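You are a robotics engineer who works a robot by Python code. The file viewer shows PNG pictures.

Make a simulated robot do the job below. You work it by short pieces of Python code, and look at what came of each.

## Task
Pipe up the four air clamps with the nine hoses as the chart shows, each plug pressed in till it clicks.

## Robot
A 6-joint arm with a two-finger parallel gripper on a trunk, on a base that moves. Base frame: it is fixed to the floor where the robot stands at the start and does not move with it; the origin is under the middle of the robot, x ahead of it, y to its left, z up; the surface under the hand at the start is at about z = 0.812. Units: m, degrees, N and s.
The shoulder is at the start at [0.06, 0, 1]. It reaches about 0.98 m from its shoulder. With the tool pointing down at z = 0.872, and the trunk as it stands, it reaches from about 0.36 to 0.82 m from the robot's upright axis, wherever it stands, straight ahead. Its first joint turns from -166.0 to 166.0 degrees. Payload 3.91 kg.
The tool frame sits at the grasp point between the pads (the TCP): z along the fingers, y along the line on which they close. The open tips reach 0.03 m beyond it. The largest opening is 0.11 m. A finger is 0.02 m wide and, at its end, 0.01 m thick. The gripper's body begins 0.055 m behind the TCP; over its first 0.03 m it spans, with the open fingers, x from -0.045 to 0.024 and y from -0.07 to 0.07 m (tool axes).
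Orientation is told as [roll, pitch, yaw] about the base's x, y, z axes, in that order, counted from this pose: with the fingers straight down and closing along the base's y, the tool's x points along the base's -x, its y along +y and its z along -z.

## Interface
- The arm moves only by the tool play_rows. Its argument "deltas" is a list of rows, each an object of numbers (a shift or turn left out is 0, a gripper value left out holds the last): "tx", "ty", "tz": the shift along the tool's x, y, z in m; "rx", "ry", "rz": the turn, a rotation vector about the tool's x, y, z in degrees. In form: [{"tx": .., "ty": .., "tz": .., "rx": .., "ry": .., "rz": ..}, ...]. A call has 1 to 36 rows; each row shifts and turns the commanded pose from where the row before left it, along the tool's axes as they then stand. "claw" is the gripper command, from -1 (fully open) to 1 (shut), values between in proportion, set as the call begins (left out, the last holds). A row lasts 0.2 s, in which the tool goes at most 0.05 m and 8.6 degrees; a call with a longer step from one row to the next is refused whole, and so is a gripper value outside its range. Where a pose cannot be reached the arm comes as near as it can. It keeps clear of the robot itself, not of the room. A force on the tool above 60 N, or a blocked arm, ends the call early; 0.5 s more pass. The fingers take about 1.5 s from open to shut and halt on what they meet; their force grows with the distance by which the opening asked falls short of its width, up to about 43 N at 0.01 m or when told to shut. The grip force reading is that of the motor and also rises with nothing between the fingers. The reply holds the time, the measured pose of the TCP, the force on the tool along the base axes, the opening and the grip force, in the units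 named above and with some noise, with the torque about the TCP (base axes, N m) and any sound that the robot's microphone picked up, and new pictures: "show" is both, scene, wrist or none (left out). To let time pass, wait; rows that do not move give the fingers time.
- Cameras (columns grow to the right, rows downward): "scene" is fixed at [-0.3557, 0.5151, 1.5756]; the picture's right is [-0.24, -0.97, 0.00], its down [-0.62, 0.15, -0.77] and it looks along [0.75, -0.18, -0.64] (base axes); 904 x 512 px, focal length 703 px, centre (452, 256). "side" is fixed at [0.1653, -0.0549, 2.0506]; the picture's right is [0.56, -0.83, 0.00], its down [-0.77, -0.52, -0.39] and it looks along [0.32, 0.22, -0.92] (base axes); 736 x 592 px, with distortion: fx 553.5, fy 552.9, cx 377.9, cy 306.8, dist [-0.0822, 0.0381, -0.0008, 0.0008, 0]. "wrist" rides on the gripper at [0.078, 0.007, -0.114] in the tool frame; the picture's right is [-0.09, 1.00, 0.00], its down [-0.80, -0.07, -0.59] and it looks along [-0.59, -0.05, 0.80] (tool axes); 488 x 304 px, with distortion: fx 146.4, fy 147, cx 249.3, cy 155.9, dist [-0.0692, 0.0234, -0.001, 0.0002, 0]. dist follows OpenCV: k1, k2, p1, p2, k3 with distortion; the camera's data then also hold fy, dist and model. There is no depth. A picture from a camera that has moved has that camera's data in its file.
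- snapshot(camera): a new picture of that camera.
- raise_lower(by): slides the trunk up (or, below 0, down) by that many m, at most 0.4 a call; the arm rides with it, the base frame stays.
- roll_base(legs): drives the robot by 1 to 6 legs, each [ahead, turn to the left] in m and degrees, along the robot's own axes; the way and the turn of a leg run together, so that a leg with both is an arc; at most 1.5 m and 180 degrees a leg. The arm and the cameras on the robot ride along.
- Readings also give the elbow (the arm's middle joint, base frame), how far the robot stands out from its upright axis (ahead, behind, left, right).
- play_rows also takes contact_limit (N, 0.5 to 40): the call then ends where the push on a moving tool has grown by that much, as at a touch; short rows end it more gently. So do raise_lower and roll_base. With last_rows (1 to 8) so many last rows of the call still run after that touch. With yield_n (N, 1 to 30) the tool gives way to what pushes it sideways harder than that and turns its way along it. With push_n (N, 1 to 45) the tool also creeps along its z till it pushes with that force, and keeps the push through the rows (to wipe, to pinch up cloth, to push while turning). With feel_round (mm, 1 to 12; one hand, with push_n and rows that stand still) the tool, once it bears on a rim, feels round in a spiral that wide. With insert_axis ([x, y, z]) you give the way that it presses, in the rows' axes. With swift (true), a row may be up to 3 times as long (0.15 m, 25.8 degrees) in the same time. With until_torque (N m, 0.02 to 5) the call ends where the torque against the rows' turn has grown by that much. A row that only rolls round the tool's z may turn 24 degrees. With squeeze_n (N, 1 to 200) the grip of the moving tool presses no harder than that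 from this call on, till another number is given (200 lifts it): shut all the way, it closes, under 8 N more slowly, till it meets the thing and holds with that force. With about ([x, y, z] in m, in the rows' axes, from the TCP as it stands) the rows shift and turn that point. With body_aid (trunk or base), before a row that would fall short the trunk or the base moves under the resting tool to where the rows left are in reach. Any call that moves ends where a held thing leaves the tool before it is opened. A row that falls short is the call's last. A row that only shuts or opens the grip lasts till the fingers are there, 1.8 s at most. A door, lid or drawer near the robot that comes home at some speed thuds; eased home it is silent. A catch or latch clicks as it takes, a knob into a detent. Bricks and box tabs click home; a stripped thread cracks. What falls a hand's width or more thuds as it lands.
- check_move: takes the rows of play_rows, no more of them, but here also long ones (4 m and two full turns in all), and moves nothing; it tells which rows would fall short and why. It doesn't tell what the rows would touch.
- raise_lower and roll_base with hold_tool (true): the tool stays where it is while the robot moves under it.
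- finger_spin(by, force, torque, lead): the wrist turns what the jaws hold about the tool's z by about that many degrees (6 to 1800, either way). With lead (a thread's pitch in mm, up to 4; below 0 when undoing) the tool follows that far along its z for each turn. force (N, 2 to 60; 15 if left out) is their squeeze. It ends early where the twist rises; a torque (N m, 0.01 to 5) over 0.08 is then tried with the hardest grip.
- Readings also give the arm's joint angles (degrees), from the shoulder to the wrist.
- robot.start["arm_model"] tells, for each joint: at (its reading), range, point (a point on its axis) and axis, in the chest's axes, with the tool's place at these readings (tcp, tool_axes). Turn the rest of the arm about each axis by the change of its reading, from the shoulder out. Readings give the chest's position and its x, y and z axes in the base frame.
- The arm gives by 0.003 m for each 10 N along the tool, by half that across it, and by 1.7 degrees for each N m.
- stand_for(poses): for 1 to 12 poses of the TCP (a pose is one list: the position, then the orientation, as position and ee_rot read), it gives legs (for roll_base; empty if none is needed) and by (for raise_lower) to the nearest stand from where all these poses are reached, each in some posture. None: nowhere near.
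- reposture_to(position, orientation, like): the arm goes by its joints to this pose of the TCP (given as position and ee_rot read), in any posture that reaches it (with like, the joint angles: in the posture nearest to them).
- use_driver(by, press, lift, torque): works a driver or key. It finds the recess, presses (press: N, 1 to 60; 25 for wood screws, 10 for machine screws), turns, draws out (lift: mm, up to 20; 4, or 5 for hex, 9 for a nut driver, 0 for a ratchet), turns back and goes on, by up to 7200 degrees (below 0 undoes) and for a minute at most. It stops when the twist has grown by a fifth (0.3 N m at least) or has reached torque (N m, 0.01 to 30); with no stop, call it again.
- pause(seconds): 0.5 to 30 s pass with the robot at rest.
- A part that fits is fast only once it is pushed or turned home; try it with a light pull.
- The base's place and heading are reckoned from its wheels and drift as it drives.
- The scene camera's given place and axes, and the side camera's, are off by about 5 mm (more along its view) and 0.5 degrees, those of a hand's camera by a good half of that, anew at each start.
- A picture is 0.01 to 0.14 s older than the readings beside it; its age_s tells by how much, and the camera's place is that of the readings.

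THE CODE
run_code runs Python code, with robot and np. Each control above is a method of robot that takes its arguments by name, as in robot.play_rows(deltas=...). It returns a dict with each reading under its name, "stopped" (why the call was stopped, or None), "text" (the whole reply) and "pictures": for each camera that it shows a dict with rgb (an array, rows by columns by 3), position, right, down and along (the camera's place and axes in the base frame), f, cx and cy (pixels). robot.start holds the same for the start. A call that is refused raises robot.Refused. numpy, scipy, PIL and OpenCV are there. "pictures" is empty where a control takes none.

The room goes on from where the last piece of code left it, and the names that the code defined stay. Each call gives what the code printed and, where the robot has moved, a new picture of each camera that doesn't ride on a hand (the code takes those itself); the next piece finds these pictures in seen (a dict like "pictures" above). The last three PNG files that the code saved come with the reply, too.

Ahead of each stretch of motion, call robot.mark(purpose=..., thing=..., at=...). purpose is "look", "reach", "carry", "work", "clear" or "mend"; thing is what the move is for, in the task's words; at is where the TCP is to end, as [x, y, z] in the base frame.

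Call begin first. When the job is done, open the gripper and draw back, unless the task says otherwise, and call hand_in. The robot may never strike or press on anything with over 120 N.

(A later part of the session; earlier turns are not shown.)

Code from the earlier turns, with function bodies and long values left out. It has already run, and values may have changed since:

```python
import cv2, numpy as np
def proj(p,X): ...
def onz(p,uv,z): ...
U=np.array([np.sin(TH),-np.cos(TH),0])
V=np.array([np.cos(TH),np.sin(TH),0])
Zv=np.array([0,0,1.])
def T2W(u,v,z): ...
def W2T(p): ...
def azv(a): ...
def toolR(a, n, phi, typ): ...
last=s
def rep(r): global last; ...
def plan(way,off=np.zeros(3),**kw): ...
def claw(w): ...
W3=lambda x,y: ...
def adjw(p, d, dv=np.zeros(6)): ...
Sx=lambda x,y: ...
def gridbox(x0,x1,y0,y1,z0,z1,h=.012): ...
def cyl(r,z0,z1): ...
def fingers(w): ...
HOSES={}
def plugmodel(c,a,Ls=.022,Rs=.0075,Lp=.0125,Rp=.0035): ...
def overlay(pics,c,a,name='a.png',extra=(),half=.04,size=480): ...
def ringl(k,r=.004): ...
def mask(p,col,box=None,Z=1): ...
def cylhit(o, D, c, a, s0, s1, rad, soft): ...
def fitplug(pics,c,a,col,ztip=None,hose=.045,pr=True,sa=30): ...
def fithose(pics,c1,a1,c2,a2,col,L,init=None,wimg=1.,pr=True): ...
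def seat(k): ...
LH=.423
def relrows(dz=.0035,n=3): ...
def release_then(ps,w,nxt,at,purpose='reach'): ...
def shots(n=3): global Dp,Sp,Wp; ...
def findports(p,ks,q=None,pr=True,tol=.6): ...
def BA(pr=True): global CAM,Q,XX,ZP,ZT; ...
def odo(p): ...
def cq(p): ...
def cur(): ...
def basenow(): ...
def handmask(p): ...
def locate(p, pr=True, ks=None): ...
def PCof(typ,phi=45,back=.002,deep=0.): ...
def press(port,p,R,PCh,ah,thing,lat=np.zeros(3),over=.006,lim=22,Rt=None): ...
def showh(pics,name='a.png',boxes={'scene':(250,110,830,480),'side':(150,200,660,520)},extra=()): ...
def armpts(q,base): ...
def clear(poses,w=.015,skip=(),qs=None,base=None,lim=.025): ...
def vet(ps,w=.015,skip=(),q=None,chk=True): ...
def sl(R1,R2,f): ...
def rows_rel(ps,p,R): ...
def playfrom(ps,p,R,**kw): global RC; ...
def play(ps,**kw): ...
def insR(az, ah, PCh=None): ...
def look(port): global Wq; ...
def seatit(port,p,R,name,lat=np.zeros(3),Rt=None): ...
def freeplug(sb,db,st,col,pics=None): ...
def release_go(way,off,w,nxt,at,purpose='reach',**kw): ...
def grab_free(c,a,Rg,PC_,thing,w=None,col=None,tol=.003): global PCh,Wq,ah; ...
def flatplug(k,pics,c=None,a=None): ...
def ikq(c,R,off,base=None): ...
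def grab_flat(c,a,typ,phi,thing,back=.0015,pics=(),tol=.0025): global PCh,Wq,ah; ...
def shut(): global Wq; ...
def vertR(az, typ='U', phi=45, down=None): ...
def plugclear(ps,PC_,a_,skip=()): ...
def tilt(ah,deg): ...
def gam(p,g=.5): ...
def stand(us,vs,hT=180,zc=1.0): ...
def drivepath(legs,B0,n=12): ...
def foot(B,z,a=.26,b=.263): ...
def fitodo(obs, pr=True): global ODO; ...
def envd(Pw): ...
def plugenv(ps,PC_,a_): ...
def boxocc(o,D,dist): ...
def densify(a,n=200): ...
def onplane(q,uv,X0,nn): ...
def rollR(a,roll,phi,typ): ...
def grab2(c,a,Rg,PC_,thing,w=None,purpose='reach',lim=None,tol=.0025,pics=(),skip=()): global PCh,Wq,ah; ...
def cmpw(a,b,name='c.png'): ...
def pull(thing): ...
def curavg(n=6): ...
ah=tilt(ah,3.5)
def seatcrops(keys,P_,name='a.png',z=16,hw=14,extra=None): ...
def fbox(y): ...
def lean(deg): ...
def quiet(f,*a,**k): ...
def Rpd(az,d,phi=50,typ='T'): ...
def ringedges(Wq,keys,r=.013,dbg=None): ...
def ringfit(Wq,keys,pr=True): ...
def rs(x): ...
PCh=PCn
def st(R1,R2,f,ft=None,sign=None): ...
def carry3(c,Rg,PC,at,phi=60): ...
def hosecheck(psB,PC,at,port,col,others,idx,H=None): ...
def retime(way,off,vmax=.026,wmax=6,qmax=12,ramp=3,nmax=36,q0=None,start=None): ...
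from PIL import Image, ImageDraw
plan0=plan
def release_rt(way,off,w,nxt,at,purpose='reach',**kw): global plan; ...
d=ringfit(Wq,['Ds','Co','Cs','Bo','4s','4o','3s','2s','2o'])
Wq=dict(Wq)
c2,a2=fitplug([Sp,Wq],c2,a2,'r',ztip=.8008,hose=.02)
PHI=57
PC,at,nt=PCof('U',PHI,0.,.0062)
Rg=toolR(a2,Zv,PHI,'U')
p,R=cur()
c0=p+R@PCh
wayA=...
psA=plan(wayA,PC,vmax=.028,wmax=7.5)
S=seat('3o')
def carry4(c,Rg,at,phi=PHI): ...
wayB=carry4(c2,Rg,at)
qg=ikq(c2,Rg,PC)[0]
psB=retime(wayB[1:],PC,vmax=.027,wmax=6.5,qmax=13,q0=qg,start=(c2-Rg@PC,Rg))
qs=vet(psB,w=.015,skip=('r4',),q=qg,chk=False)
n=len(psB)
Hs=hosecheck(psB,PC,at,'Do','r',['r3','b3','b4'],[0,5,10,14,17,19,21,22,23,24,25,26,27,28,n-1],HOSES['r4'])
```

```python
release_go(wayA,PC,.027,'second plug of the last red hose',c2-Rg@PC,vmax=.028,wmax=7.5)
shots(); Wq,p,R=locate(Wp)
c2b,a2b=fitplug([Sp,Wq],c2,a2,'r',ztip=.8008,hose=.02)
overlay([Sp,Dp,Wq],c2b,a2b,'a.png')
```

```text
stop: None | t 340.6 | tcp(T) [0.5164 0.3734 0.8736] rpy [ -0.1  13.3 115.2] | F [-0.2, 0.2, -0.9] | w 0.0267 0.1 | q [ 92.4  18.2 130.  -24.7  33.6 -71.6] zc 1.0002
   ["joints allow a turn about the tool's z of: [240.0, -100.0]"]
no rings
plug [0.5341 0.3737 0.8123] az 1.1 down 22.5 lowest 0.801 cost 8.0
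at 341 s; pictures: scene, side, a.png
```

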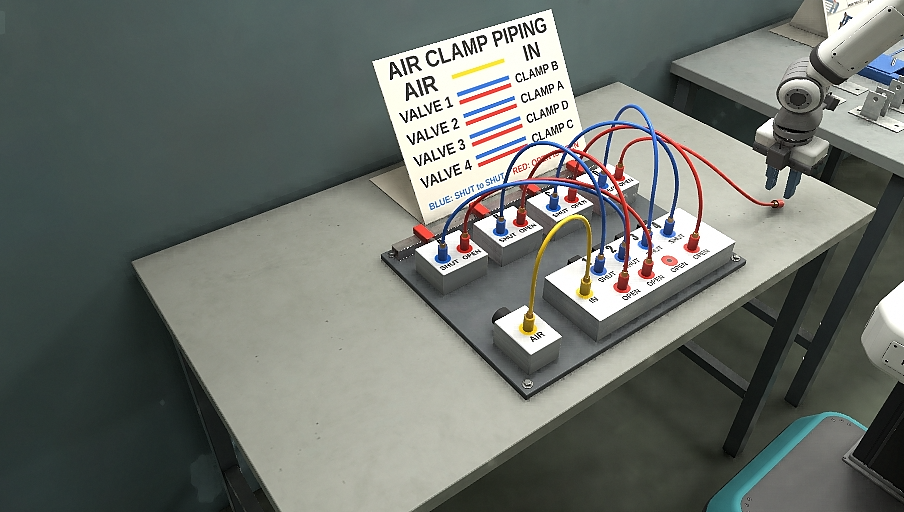

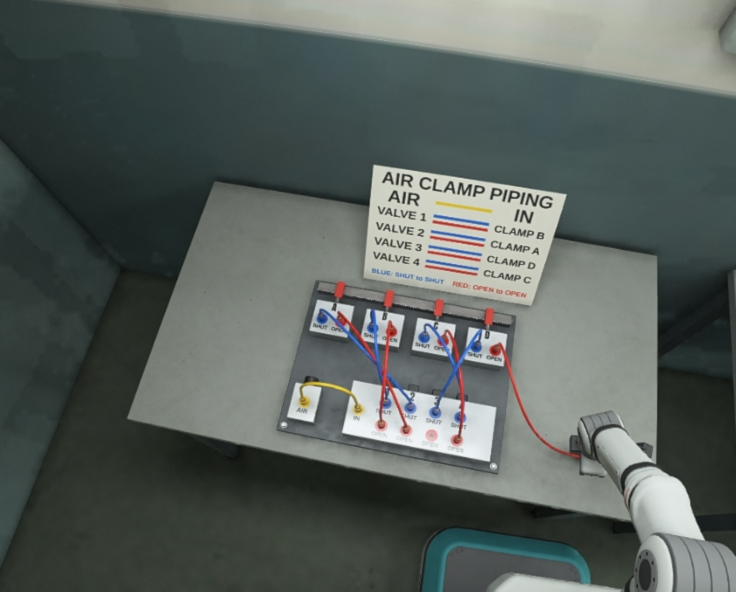

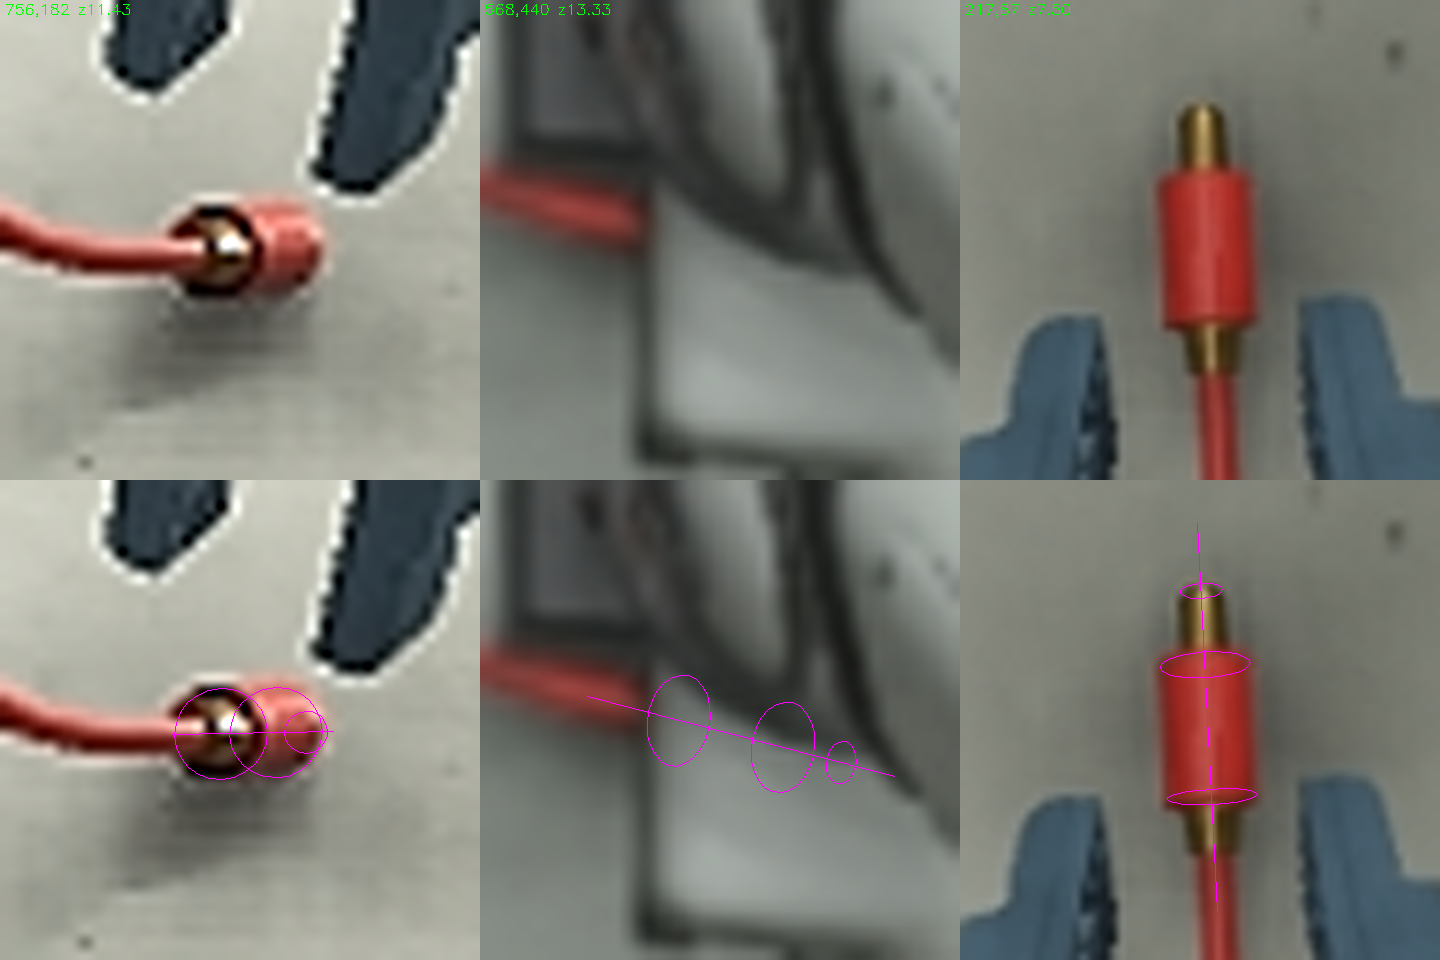

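```python
c2m=.25*c2+.75*c2b; a2m=.45*a2+.55*a2b; a2m/=np.linalg.norm(a2m)
Rg=toolR(a2m,Zv,PHI,'U')
COL='r'
PC,at,nt=PCof('U',PHI,0.,.0058)
grab2(c2m,a2m,Rg,PC,'second plug of the last red hose',skip=('r4',))
print(PCh,ah)
```

```text
clear {'fing': (0.0039, 'table', 4)} hoses {}
stop: None | t 342.0 | tcp(T) [0.5262 0.3743 0.8359] rpy [  0.   12.5 114.6] | F [0.0, -0.6, 0.6] | w 0.0267 0.0 | q [ 94.1  23.2 130.6 -27.5  28.1 -69.2] zc 1.0002
   ["joints allow a turn about the tool's z of: [240.0, -100.0]"]
no rings
plug off: along -0.4 out -0.0 side 0.6
stop: None | t 342.7 | tcp(T) [0.5263 0.3742 0.8357] rpy [  0.   12.5 114.6] | F [-0.4, 1.2, -0.3] | w 0.0143 43.3 | q [ 94.2  23.3 130.7 -27.5  28.1 -69.2] zc 1.0001
   ['mean force: [0.07, 0.41, -0.13]', "joints allow a turn about the tool's z of: [240.0, -100.0]"]
no rings
[0.0028 0.     0.025 ] [ 0.8339 -0.      0.552 ]
at 343 s; pictures: scene, side, a.png, b.png
```

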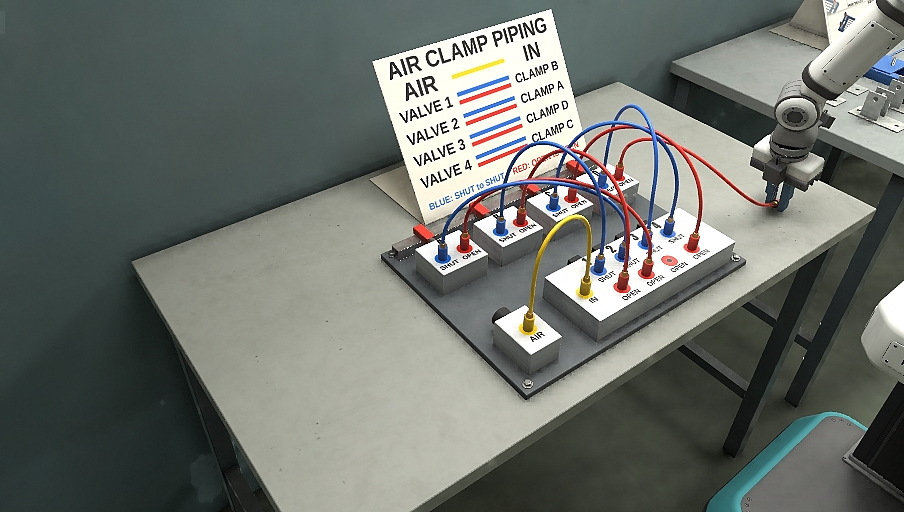

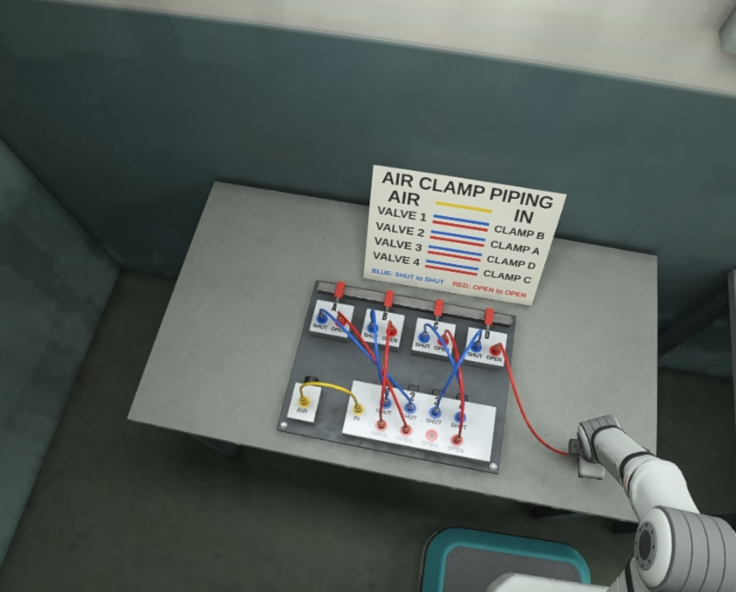

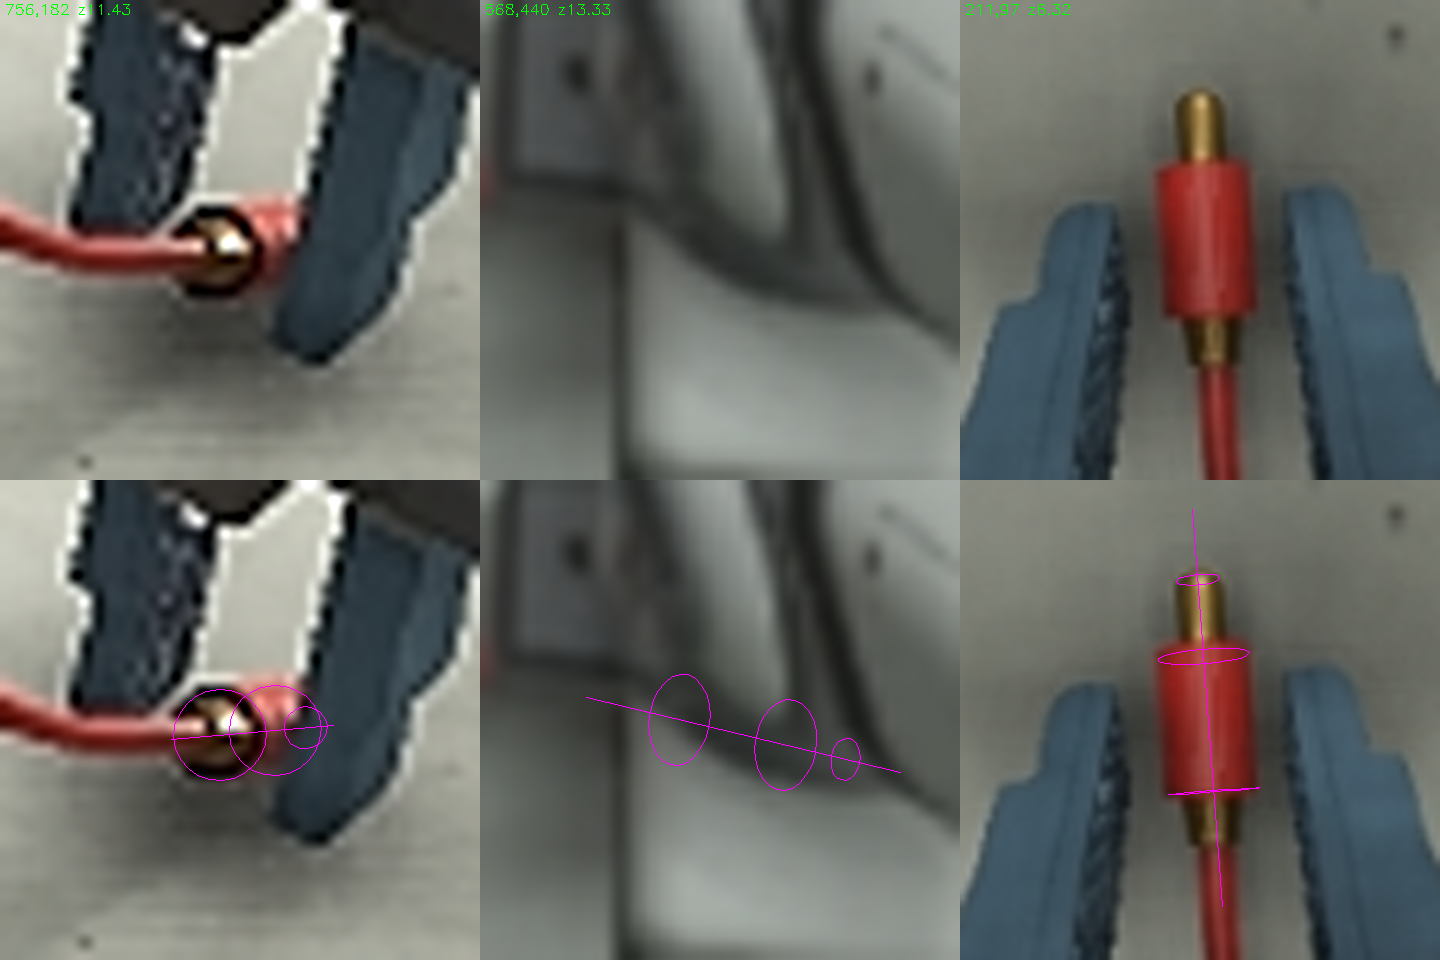

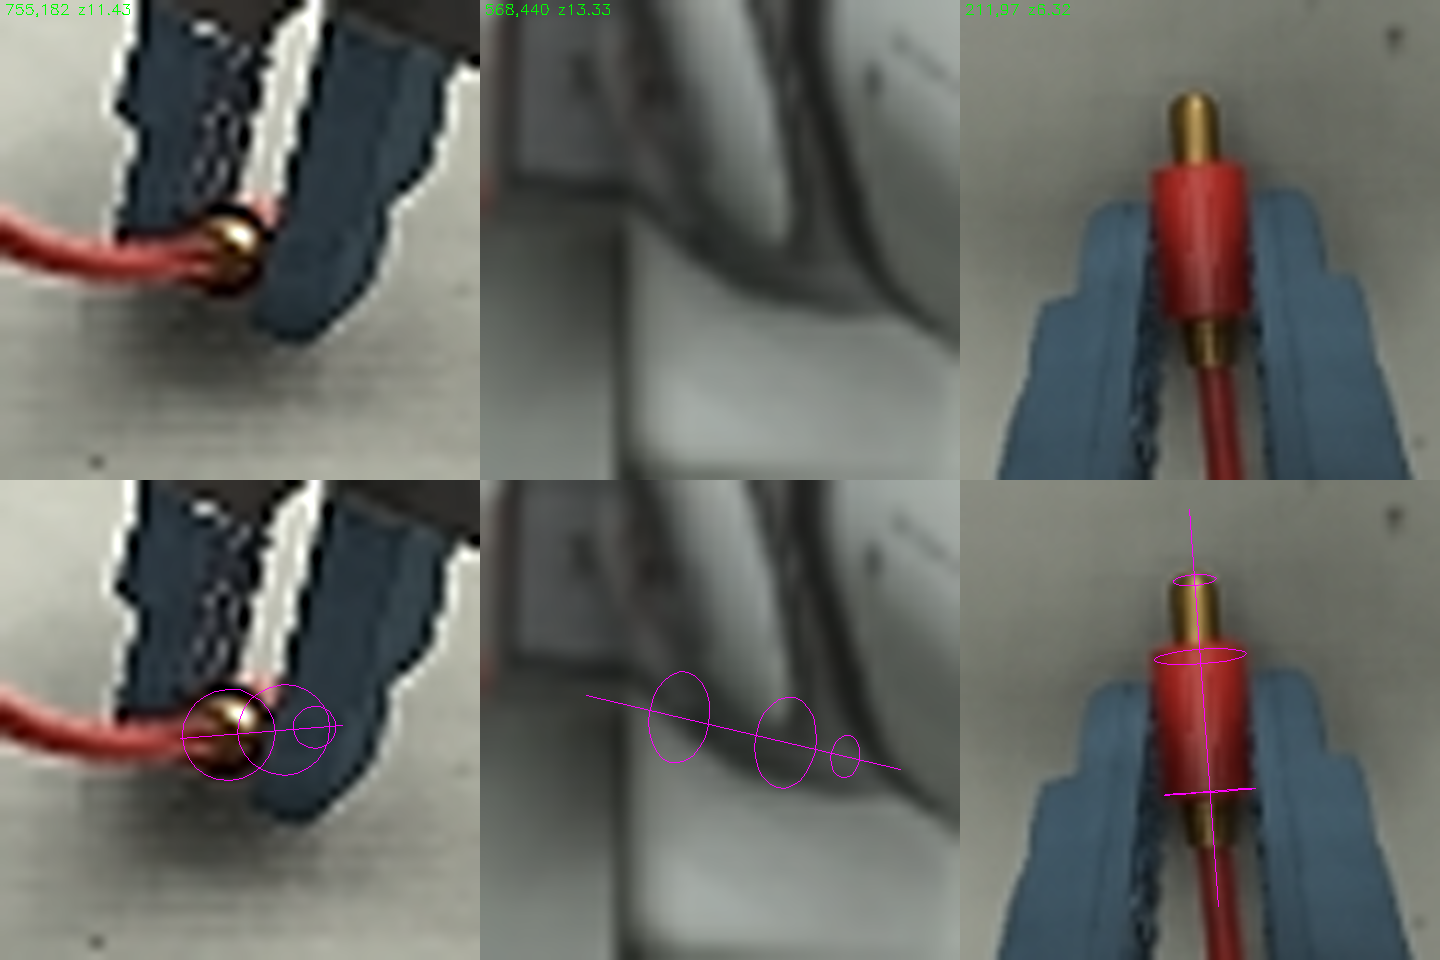

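```python
W0=Wp
p,R=cur(); c0=p+R@PCh
S=seat('3o')
wayB=carry4(c0,R,ah)[1:]
ps=retime(wayB,PCh,vmax=.027,wmax=6.5,qmax=13)
qs,txt=quiet(vet,ps,w=.015,skip=('r4',)); print(txt)
plugclear(ps,PCh,ah,skip=('r4',)); plugenv(ps,PCh,ah)
if 'every row is in reach' in txt:
    robot.mark(purpose='carry',thing='red hose to valve 3 OPEN',at=[float(x) for x in ps[-1][0]])
    play(ps)
    p,R=look('3o')
    cmpw(W0,Wp)
```

```text
rows 31 speed factor 0.97
n 31 q end [ 32.  24. 134. -92.  53. 153.] min [ 31.  -7. 129. -92.  29. -71.] max [ 94.  24. 134.  -1.  53. 153.] step [ 4.  5.  1.  9.  4. 12.] margin 13 err 0.0
clear {'fing': (0.0119, 'table', 0)} hoses {('r3', 'fing'): (0.021, 26)}
every row is in reach
  plug to room 0.032 valve row 28 | chart []
stop: None | t 349.5 | tcp(T) [0.1833 0.3347 0.9118] rpy [ -0.2 -56.9  11.1] | F [0.4, -0.6, -0.6] | w 0.0143 42.9 | q [ 31.9  23.7 134.1 -92.   52.9 153. ] zc 1.0001
   ["joints allow a turn about the tool's z of: [20.0, -320.0]"]
rings ['3o'] d(T) mm [-2.1  0.3 -1.9] deg [0.01 0.01 0.  ] res 0.03
plug-seat [-0.0006  0.0007  0.0256] axis [ 0.0029  0.0058 -1.    ]
at 350 s; pictures: scene, side, a.png, b.png, c.png
```

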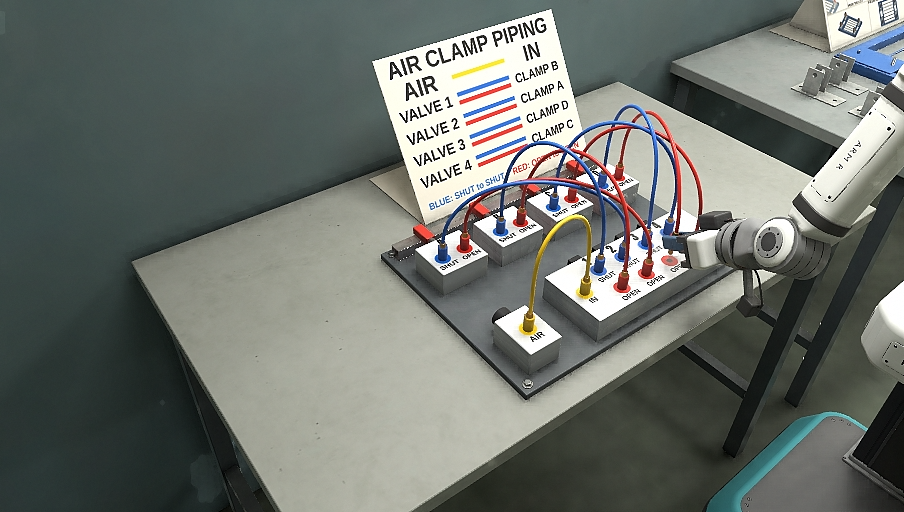

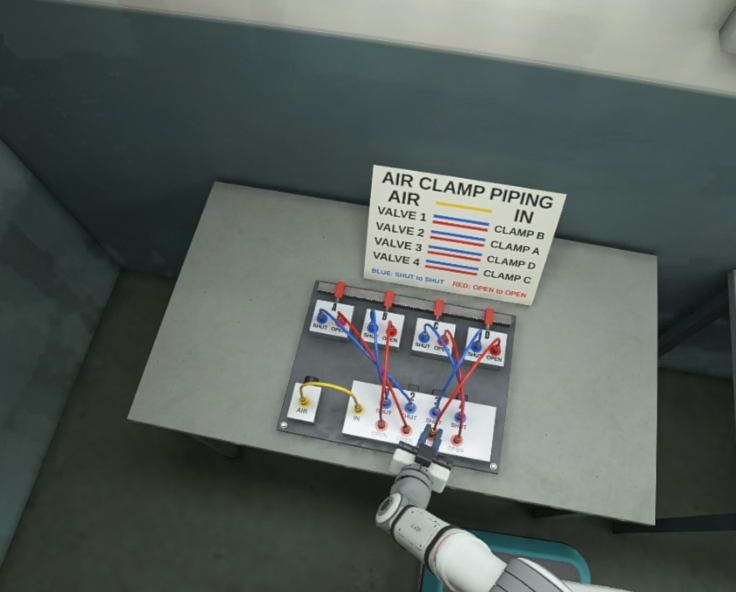

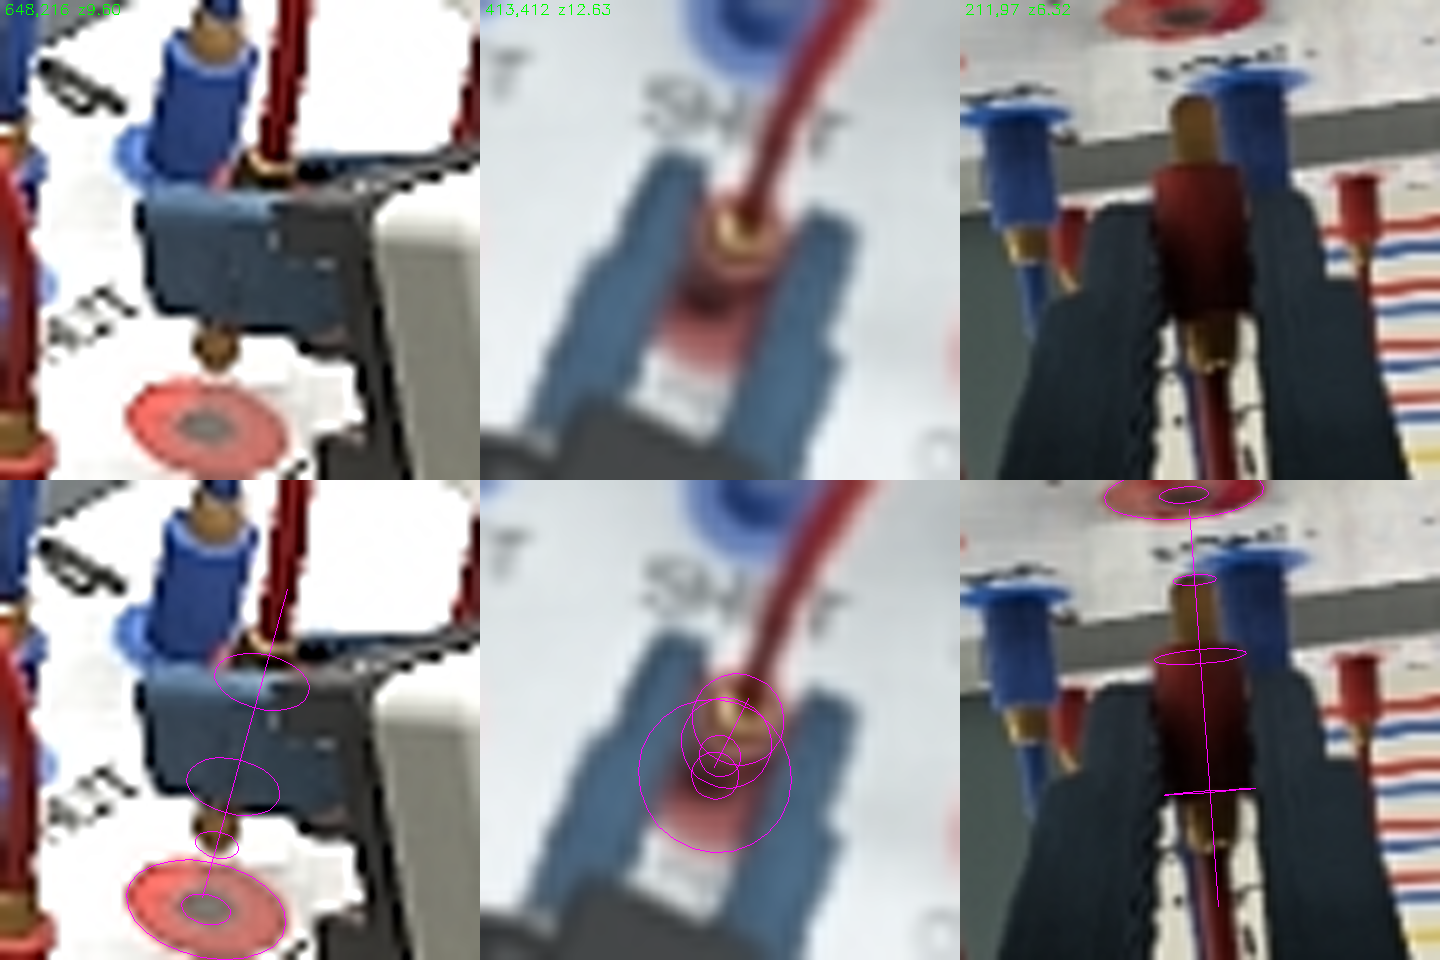

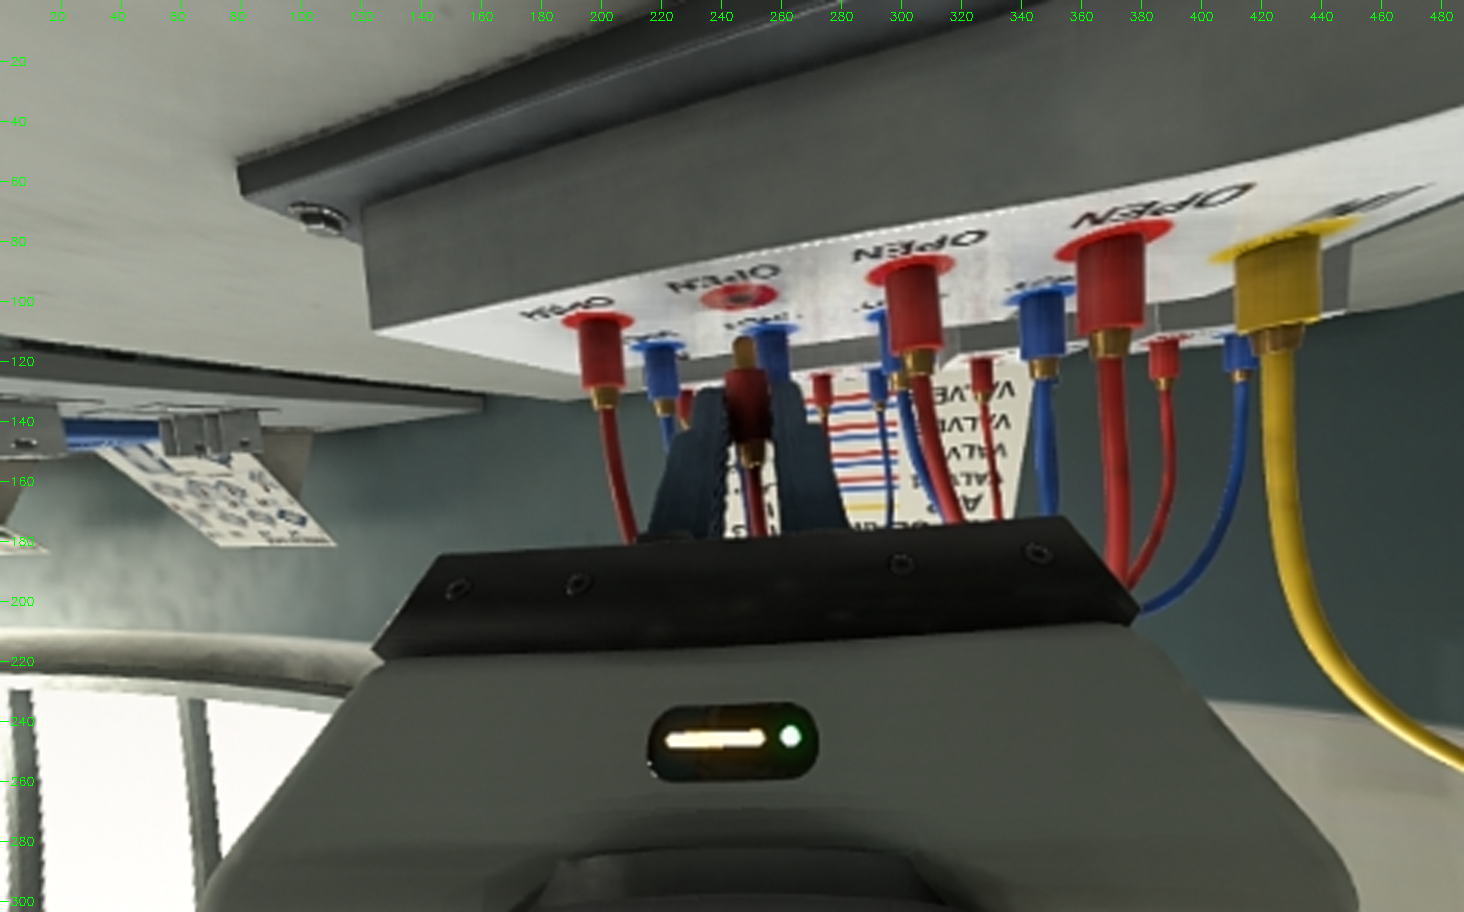

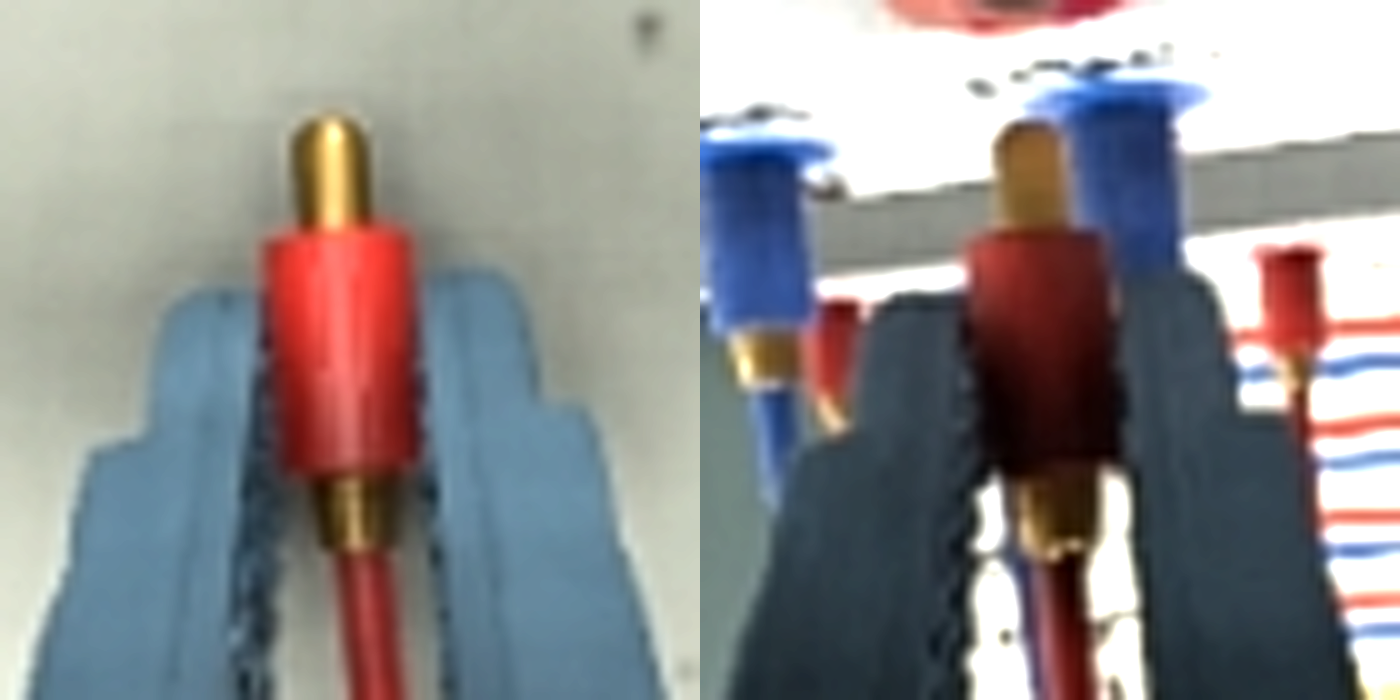

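```python
seatit('3o',p,R,'red hose to valve 3 OPEN')
```

```text
stop: None | t 351.2 | tcp(T) [0.1818 0.3315 0.8845] rpy [  0.4 -57.5  10.6] | F [-0.9, -0.4, 20.6] | w 0.0143 42.3 | q [ 31.4  27.9 134.3 -95.3  53.8 159. ] zc 1.0003
   ["joints allow a turn about the tool's z of: [10.0, -330.0]", 'heard: snap']
still to go mm -1.5 torque [0.05, -0.21, 0.0]
stop: None | t 352.2 | tcp(T) [0.1827 0.3332 0.8877] rpy [ -0.1 -56.   11.1] | F [-2.6, 0.4, -11.0] | w 0.0143 42.8 | q [ 31.9  26.6 134.3 -94.1  52.3 156.7] zc 0.9998
   ['mean force: [-2.99, 1.06, -10.14]', "joints allow a turn about the tool's z of: [10.0, -330.0]"]
no rings
SNAP [ 0.0008 -0.0013  0.0031]
at 352 s; pictures: scene, side, a.png
```

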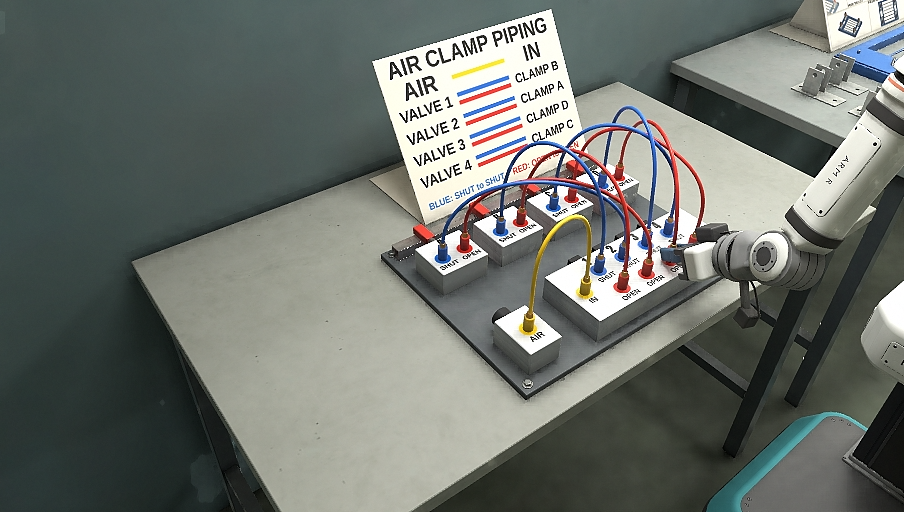

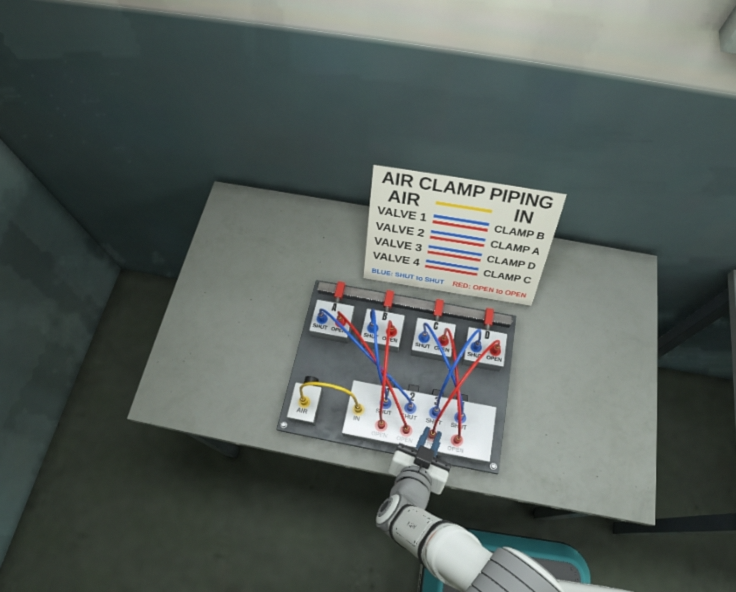

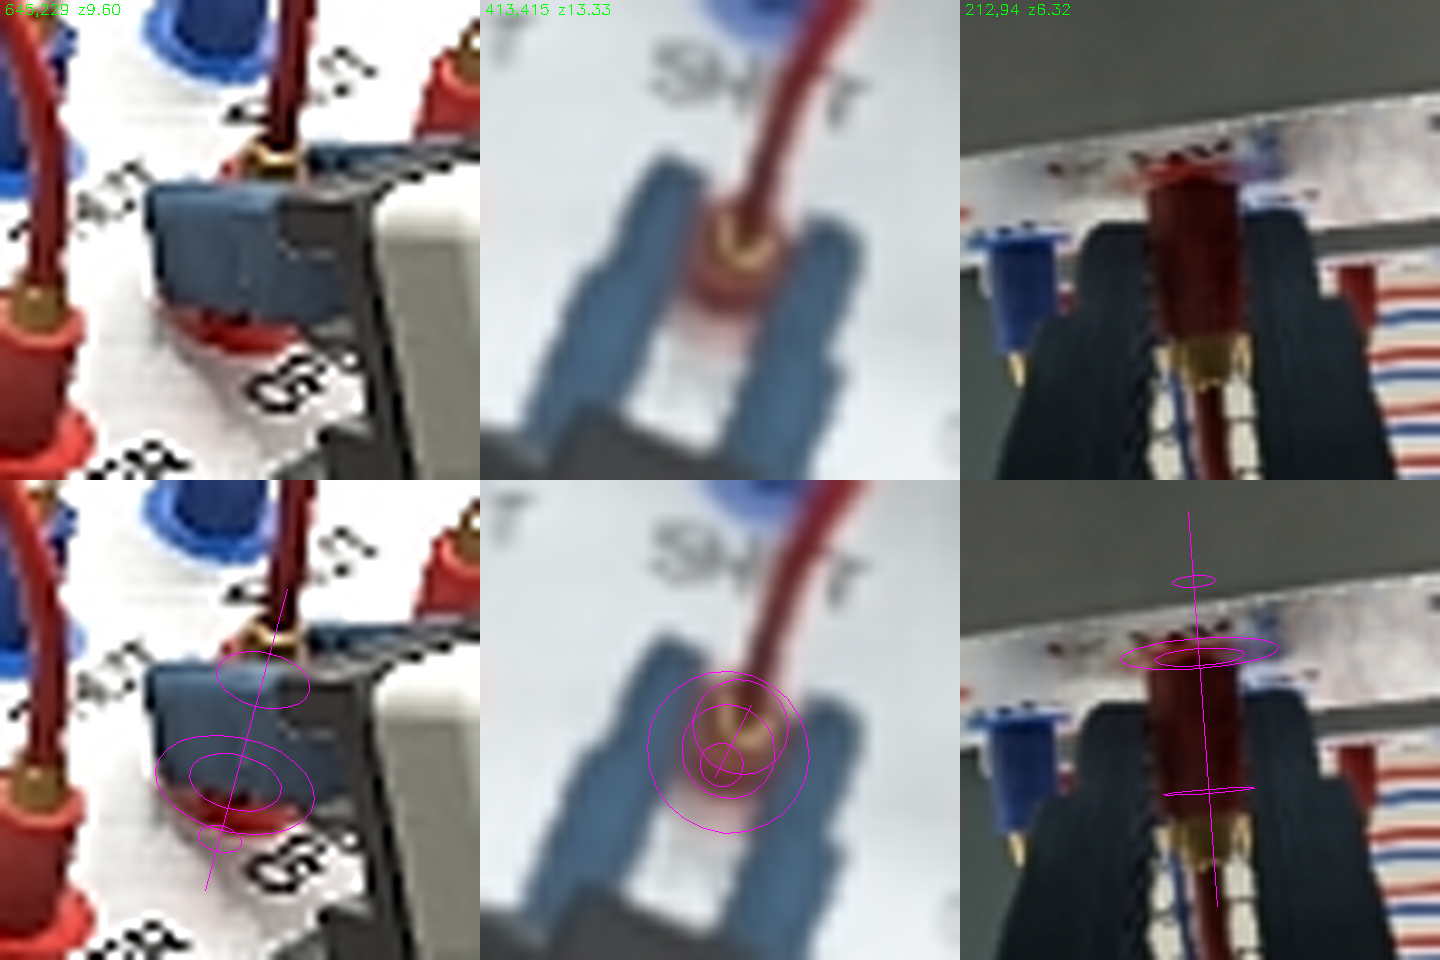

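```python
shots(); Wq,p,R=locate(Wp)
im=Image.fromarray(Wp['rgb']).crop((170,85,450,175)).resize((1400,450),Image.BICUBIC); im2=im.copy(); dr_=ImageDraw.Draw(im2)
for k in ('4o','3o','2o','1o','IN','4s','1s'):
    for h in (-.0115,.0135):
        th=np.linspace(0,2*np.pi,40); P_=seat(k)+h*Zv+.0075*(np.cos(th)[:,None]*U+np.sin(th)[:,None]*V)
        uv=(proj(Wq,P_)-[170,85]+.5)*5; dr_.line([tuple(x) for x in uv],fill=(0,255,0))
Image.fromarray(np.vstack([np.array(im),np.array(im2)])).save('b.png')
HOSES['r4']=fithose([Sp,Dp],seat('Do'),-Zv,seat('3o'),-Zv,'r',LH,init=Hs[-1])
p,R=cur(); c0=p+R@PCh
way=[(c0+.04*azv(-102)+.02*Zv,R),(T2W(.17,.265,.94),Rpd(-103,72,PHI,'U')),(T2W(.165,.225,1.0),Rpd(-104,55,PHI,'U'))]
ps=retime(way,PCh,vmax=.03,wmax=7,qmax=14)
qs=vet(ps,w=.03,skip=('3o',))
for (pp,RR),q in zip(ps,qs): print(np.round(W2T(pp+RR@PCh),3),np.round(q))
```

```text
no rings
apex [0.2304 0.4566 1.0324] len 0.423
rows 10 speed factor 0.93
n 10 q end [ 28.   0. 126. -27.  53.  94.] min [ 25.   0. 126. -93.  47.  94.] max [ 31.  26. 136. -27.  53. 156.] step [ 2.  4.  2. 10.  3. 10.] margin 11 err 0.0
clear {'fing': (0.0098, 'valve', 0)} hoses {('r1', 'fing'): (0.021, 0), ('r4', 'fing'): (0.011, 0)}
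every row is in reach
[0.185 0.344 0.876] [ 31.  26. 135. -93.  53. 156.]
[0.182 0.328 0.884] [ 28.  24. 135. -89.  53. 155.]
[0.177 0.306 0.899] [ 26.  20. 136. -82.  52. 149.]
[0.174 0.29  0.915] [ 25.  16. 135. -74.  49. 140.]
[0.172 0.275 0.93 ] [ 25.  12. 134. -64.  48. 131.]
[0.17  0.262 0.946] [ 26.   8. 132. -55.  47. 121.]
[0.168 0.25  0.963] [ 26.   5. 130. -45.  48. 111.]
[0.167 0.237 0.981] [ 27.   2. 128. -36.  50. 102.]
[0.166 0.229 0.994] [ 28.   1. 126. -30.  52.  97.]
[0.165 0.225 1.   ] [ 28.   0. 126. -27.  53.  94.]
at 352 s; pictures: scene, side, b.png
```

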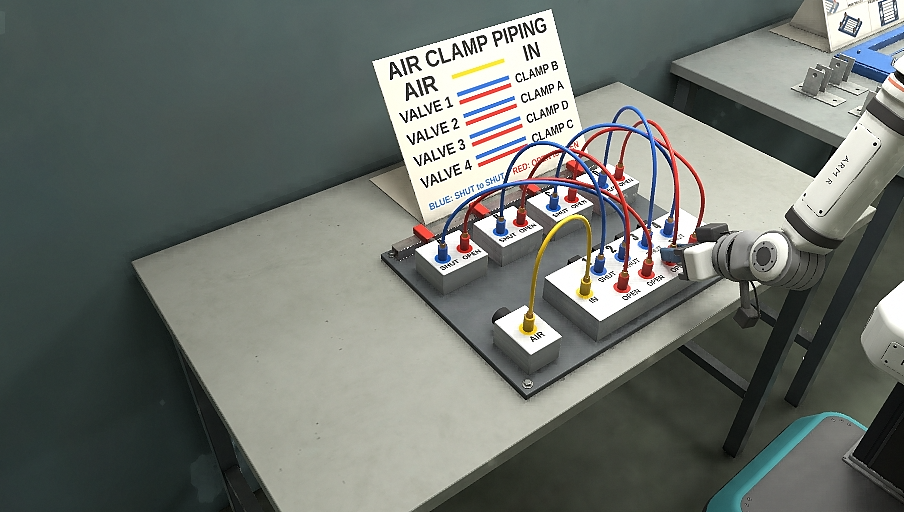

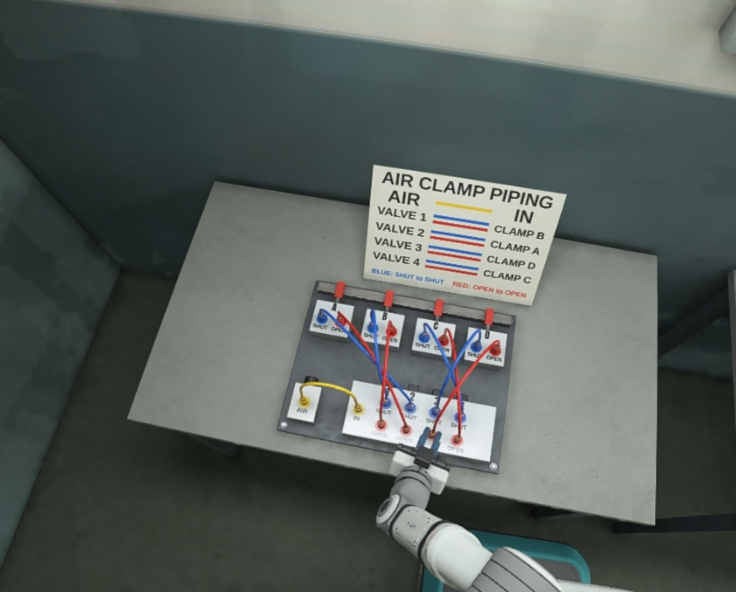

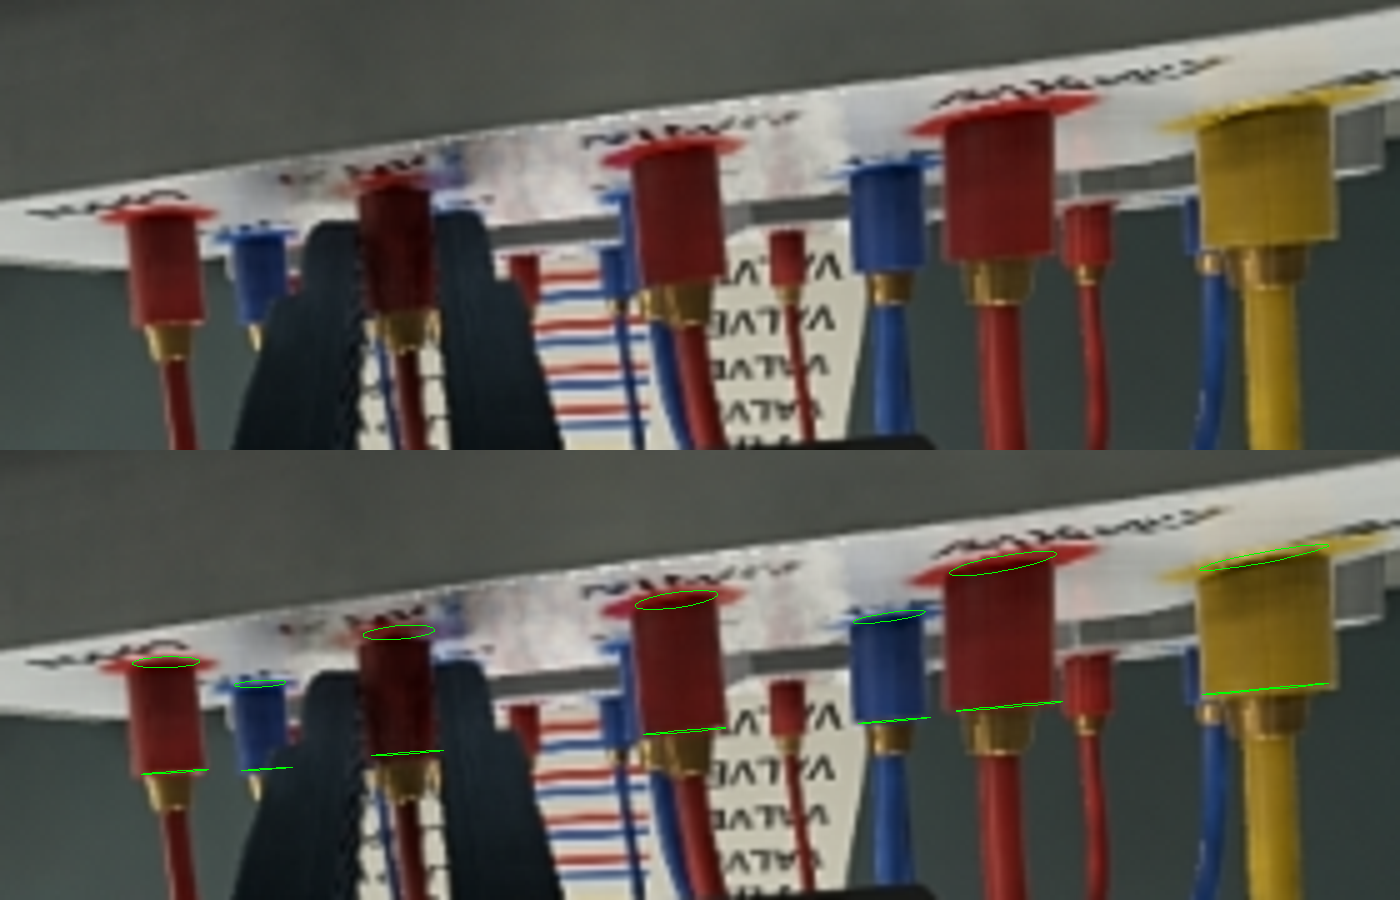

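```python
F=np.array(last['contact_force']); print(F)
play0=play; mark0=robot.mark
p,R=cur()
_calls=[]
class _Stop(Exception): pass
def _plan_stop(*a,**k): raise _Stop()
plan=_plan_stop
try:
    release_go(way,PCh,.03,'last plug, valve 3 OPEN',ps[-1][0],purpose='clear')
except _Stop: pass
finally: plan=plan0
shots(); Wq,p,R=locate(Wp)
print(last['grip_width'],last['contact_force'])
im=Image.fromarray(Wp['rgb']).crop((170,85,370,175)).resize((1400,630),Image.BICUBIC); im2=im.copy(); dr_=ImageDraw.Draw(im2)
for k in ('4o','3o','2o','4s','1s'):
    for h in (-.0115,.0135):
        th=np.linspace(0,2*np.pi,40); P_=seat(k)+h*Zv+.0075*(np.cos(th)[:,None]*U+np.sin(th)[:,None]*V)
        uv=(proj(Wq,P_)-[170,85]+.5)*7; dr_.line([tuple(x) for x in uv],fill=(0,255,0))
Image.fromarray(np.vstack([np.array(im),np.array(im2)])).save('b.png')
```

```text
[ -2.6   0.4 -11. ]
no rings
0.0143 [-2.6, 0.4, -11.0]
at 353 s; pictures: scene, side, b.png
```

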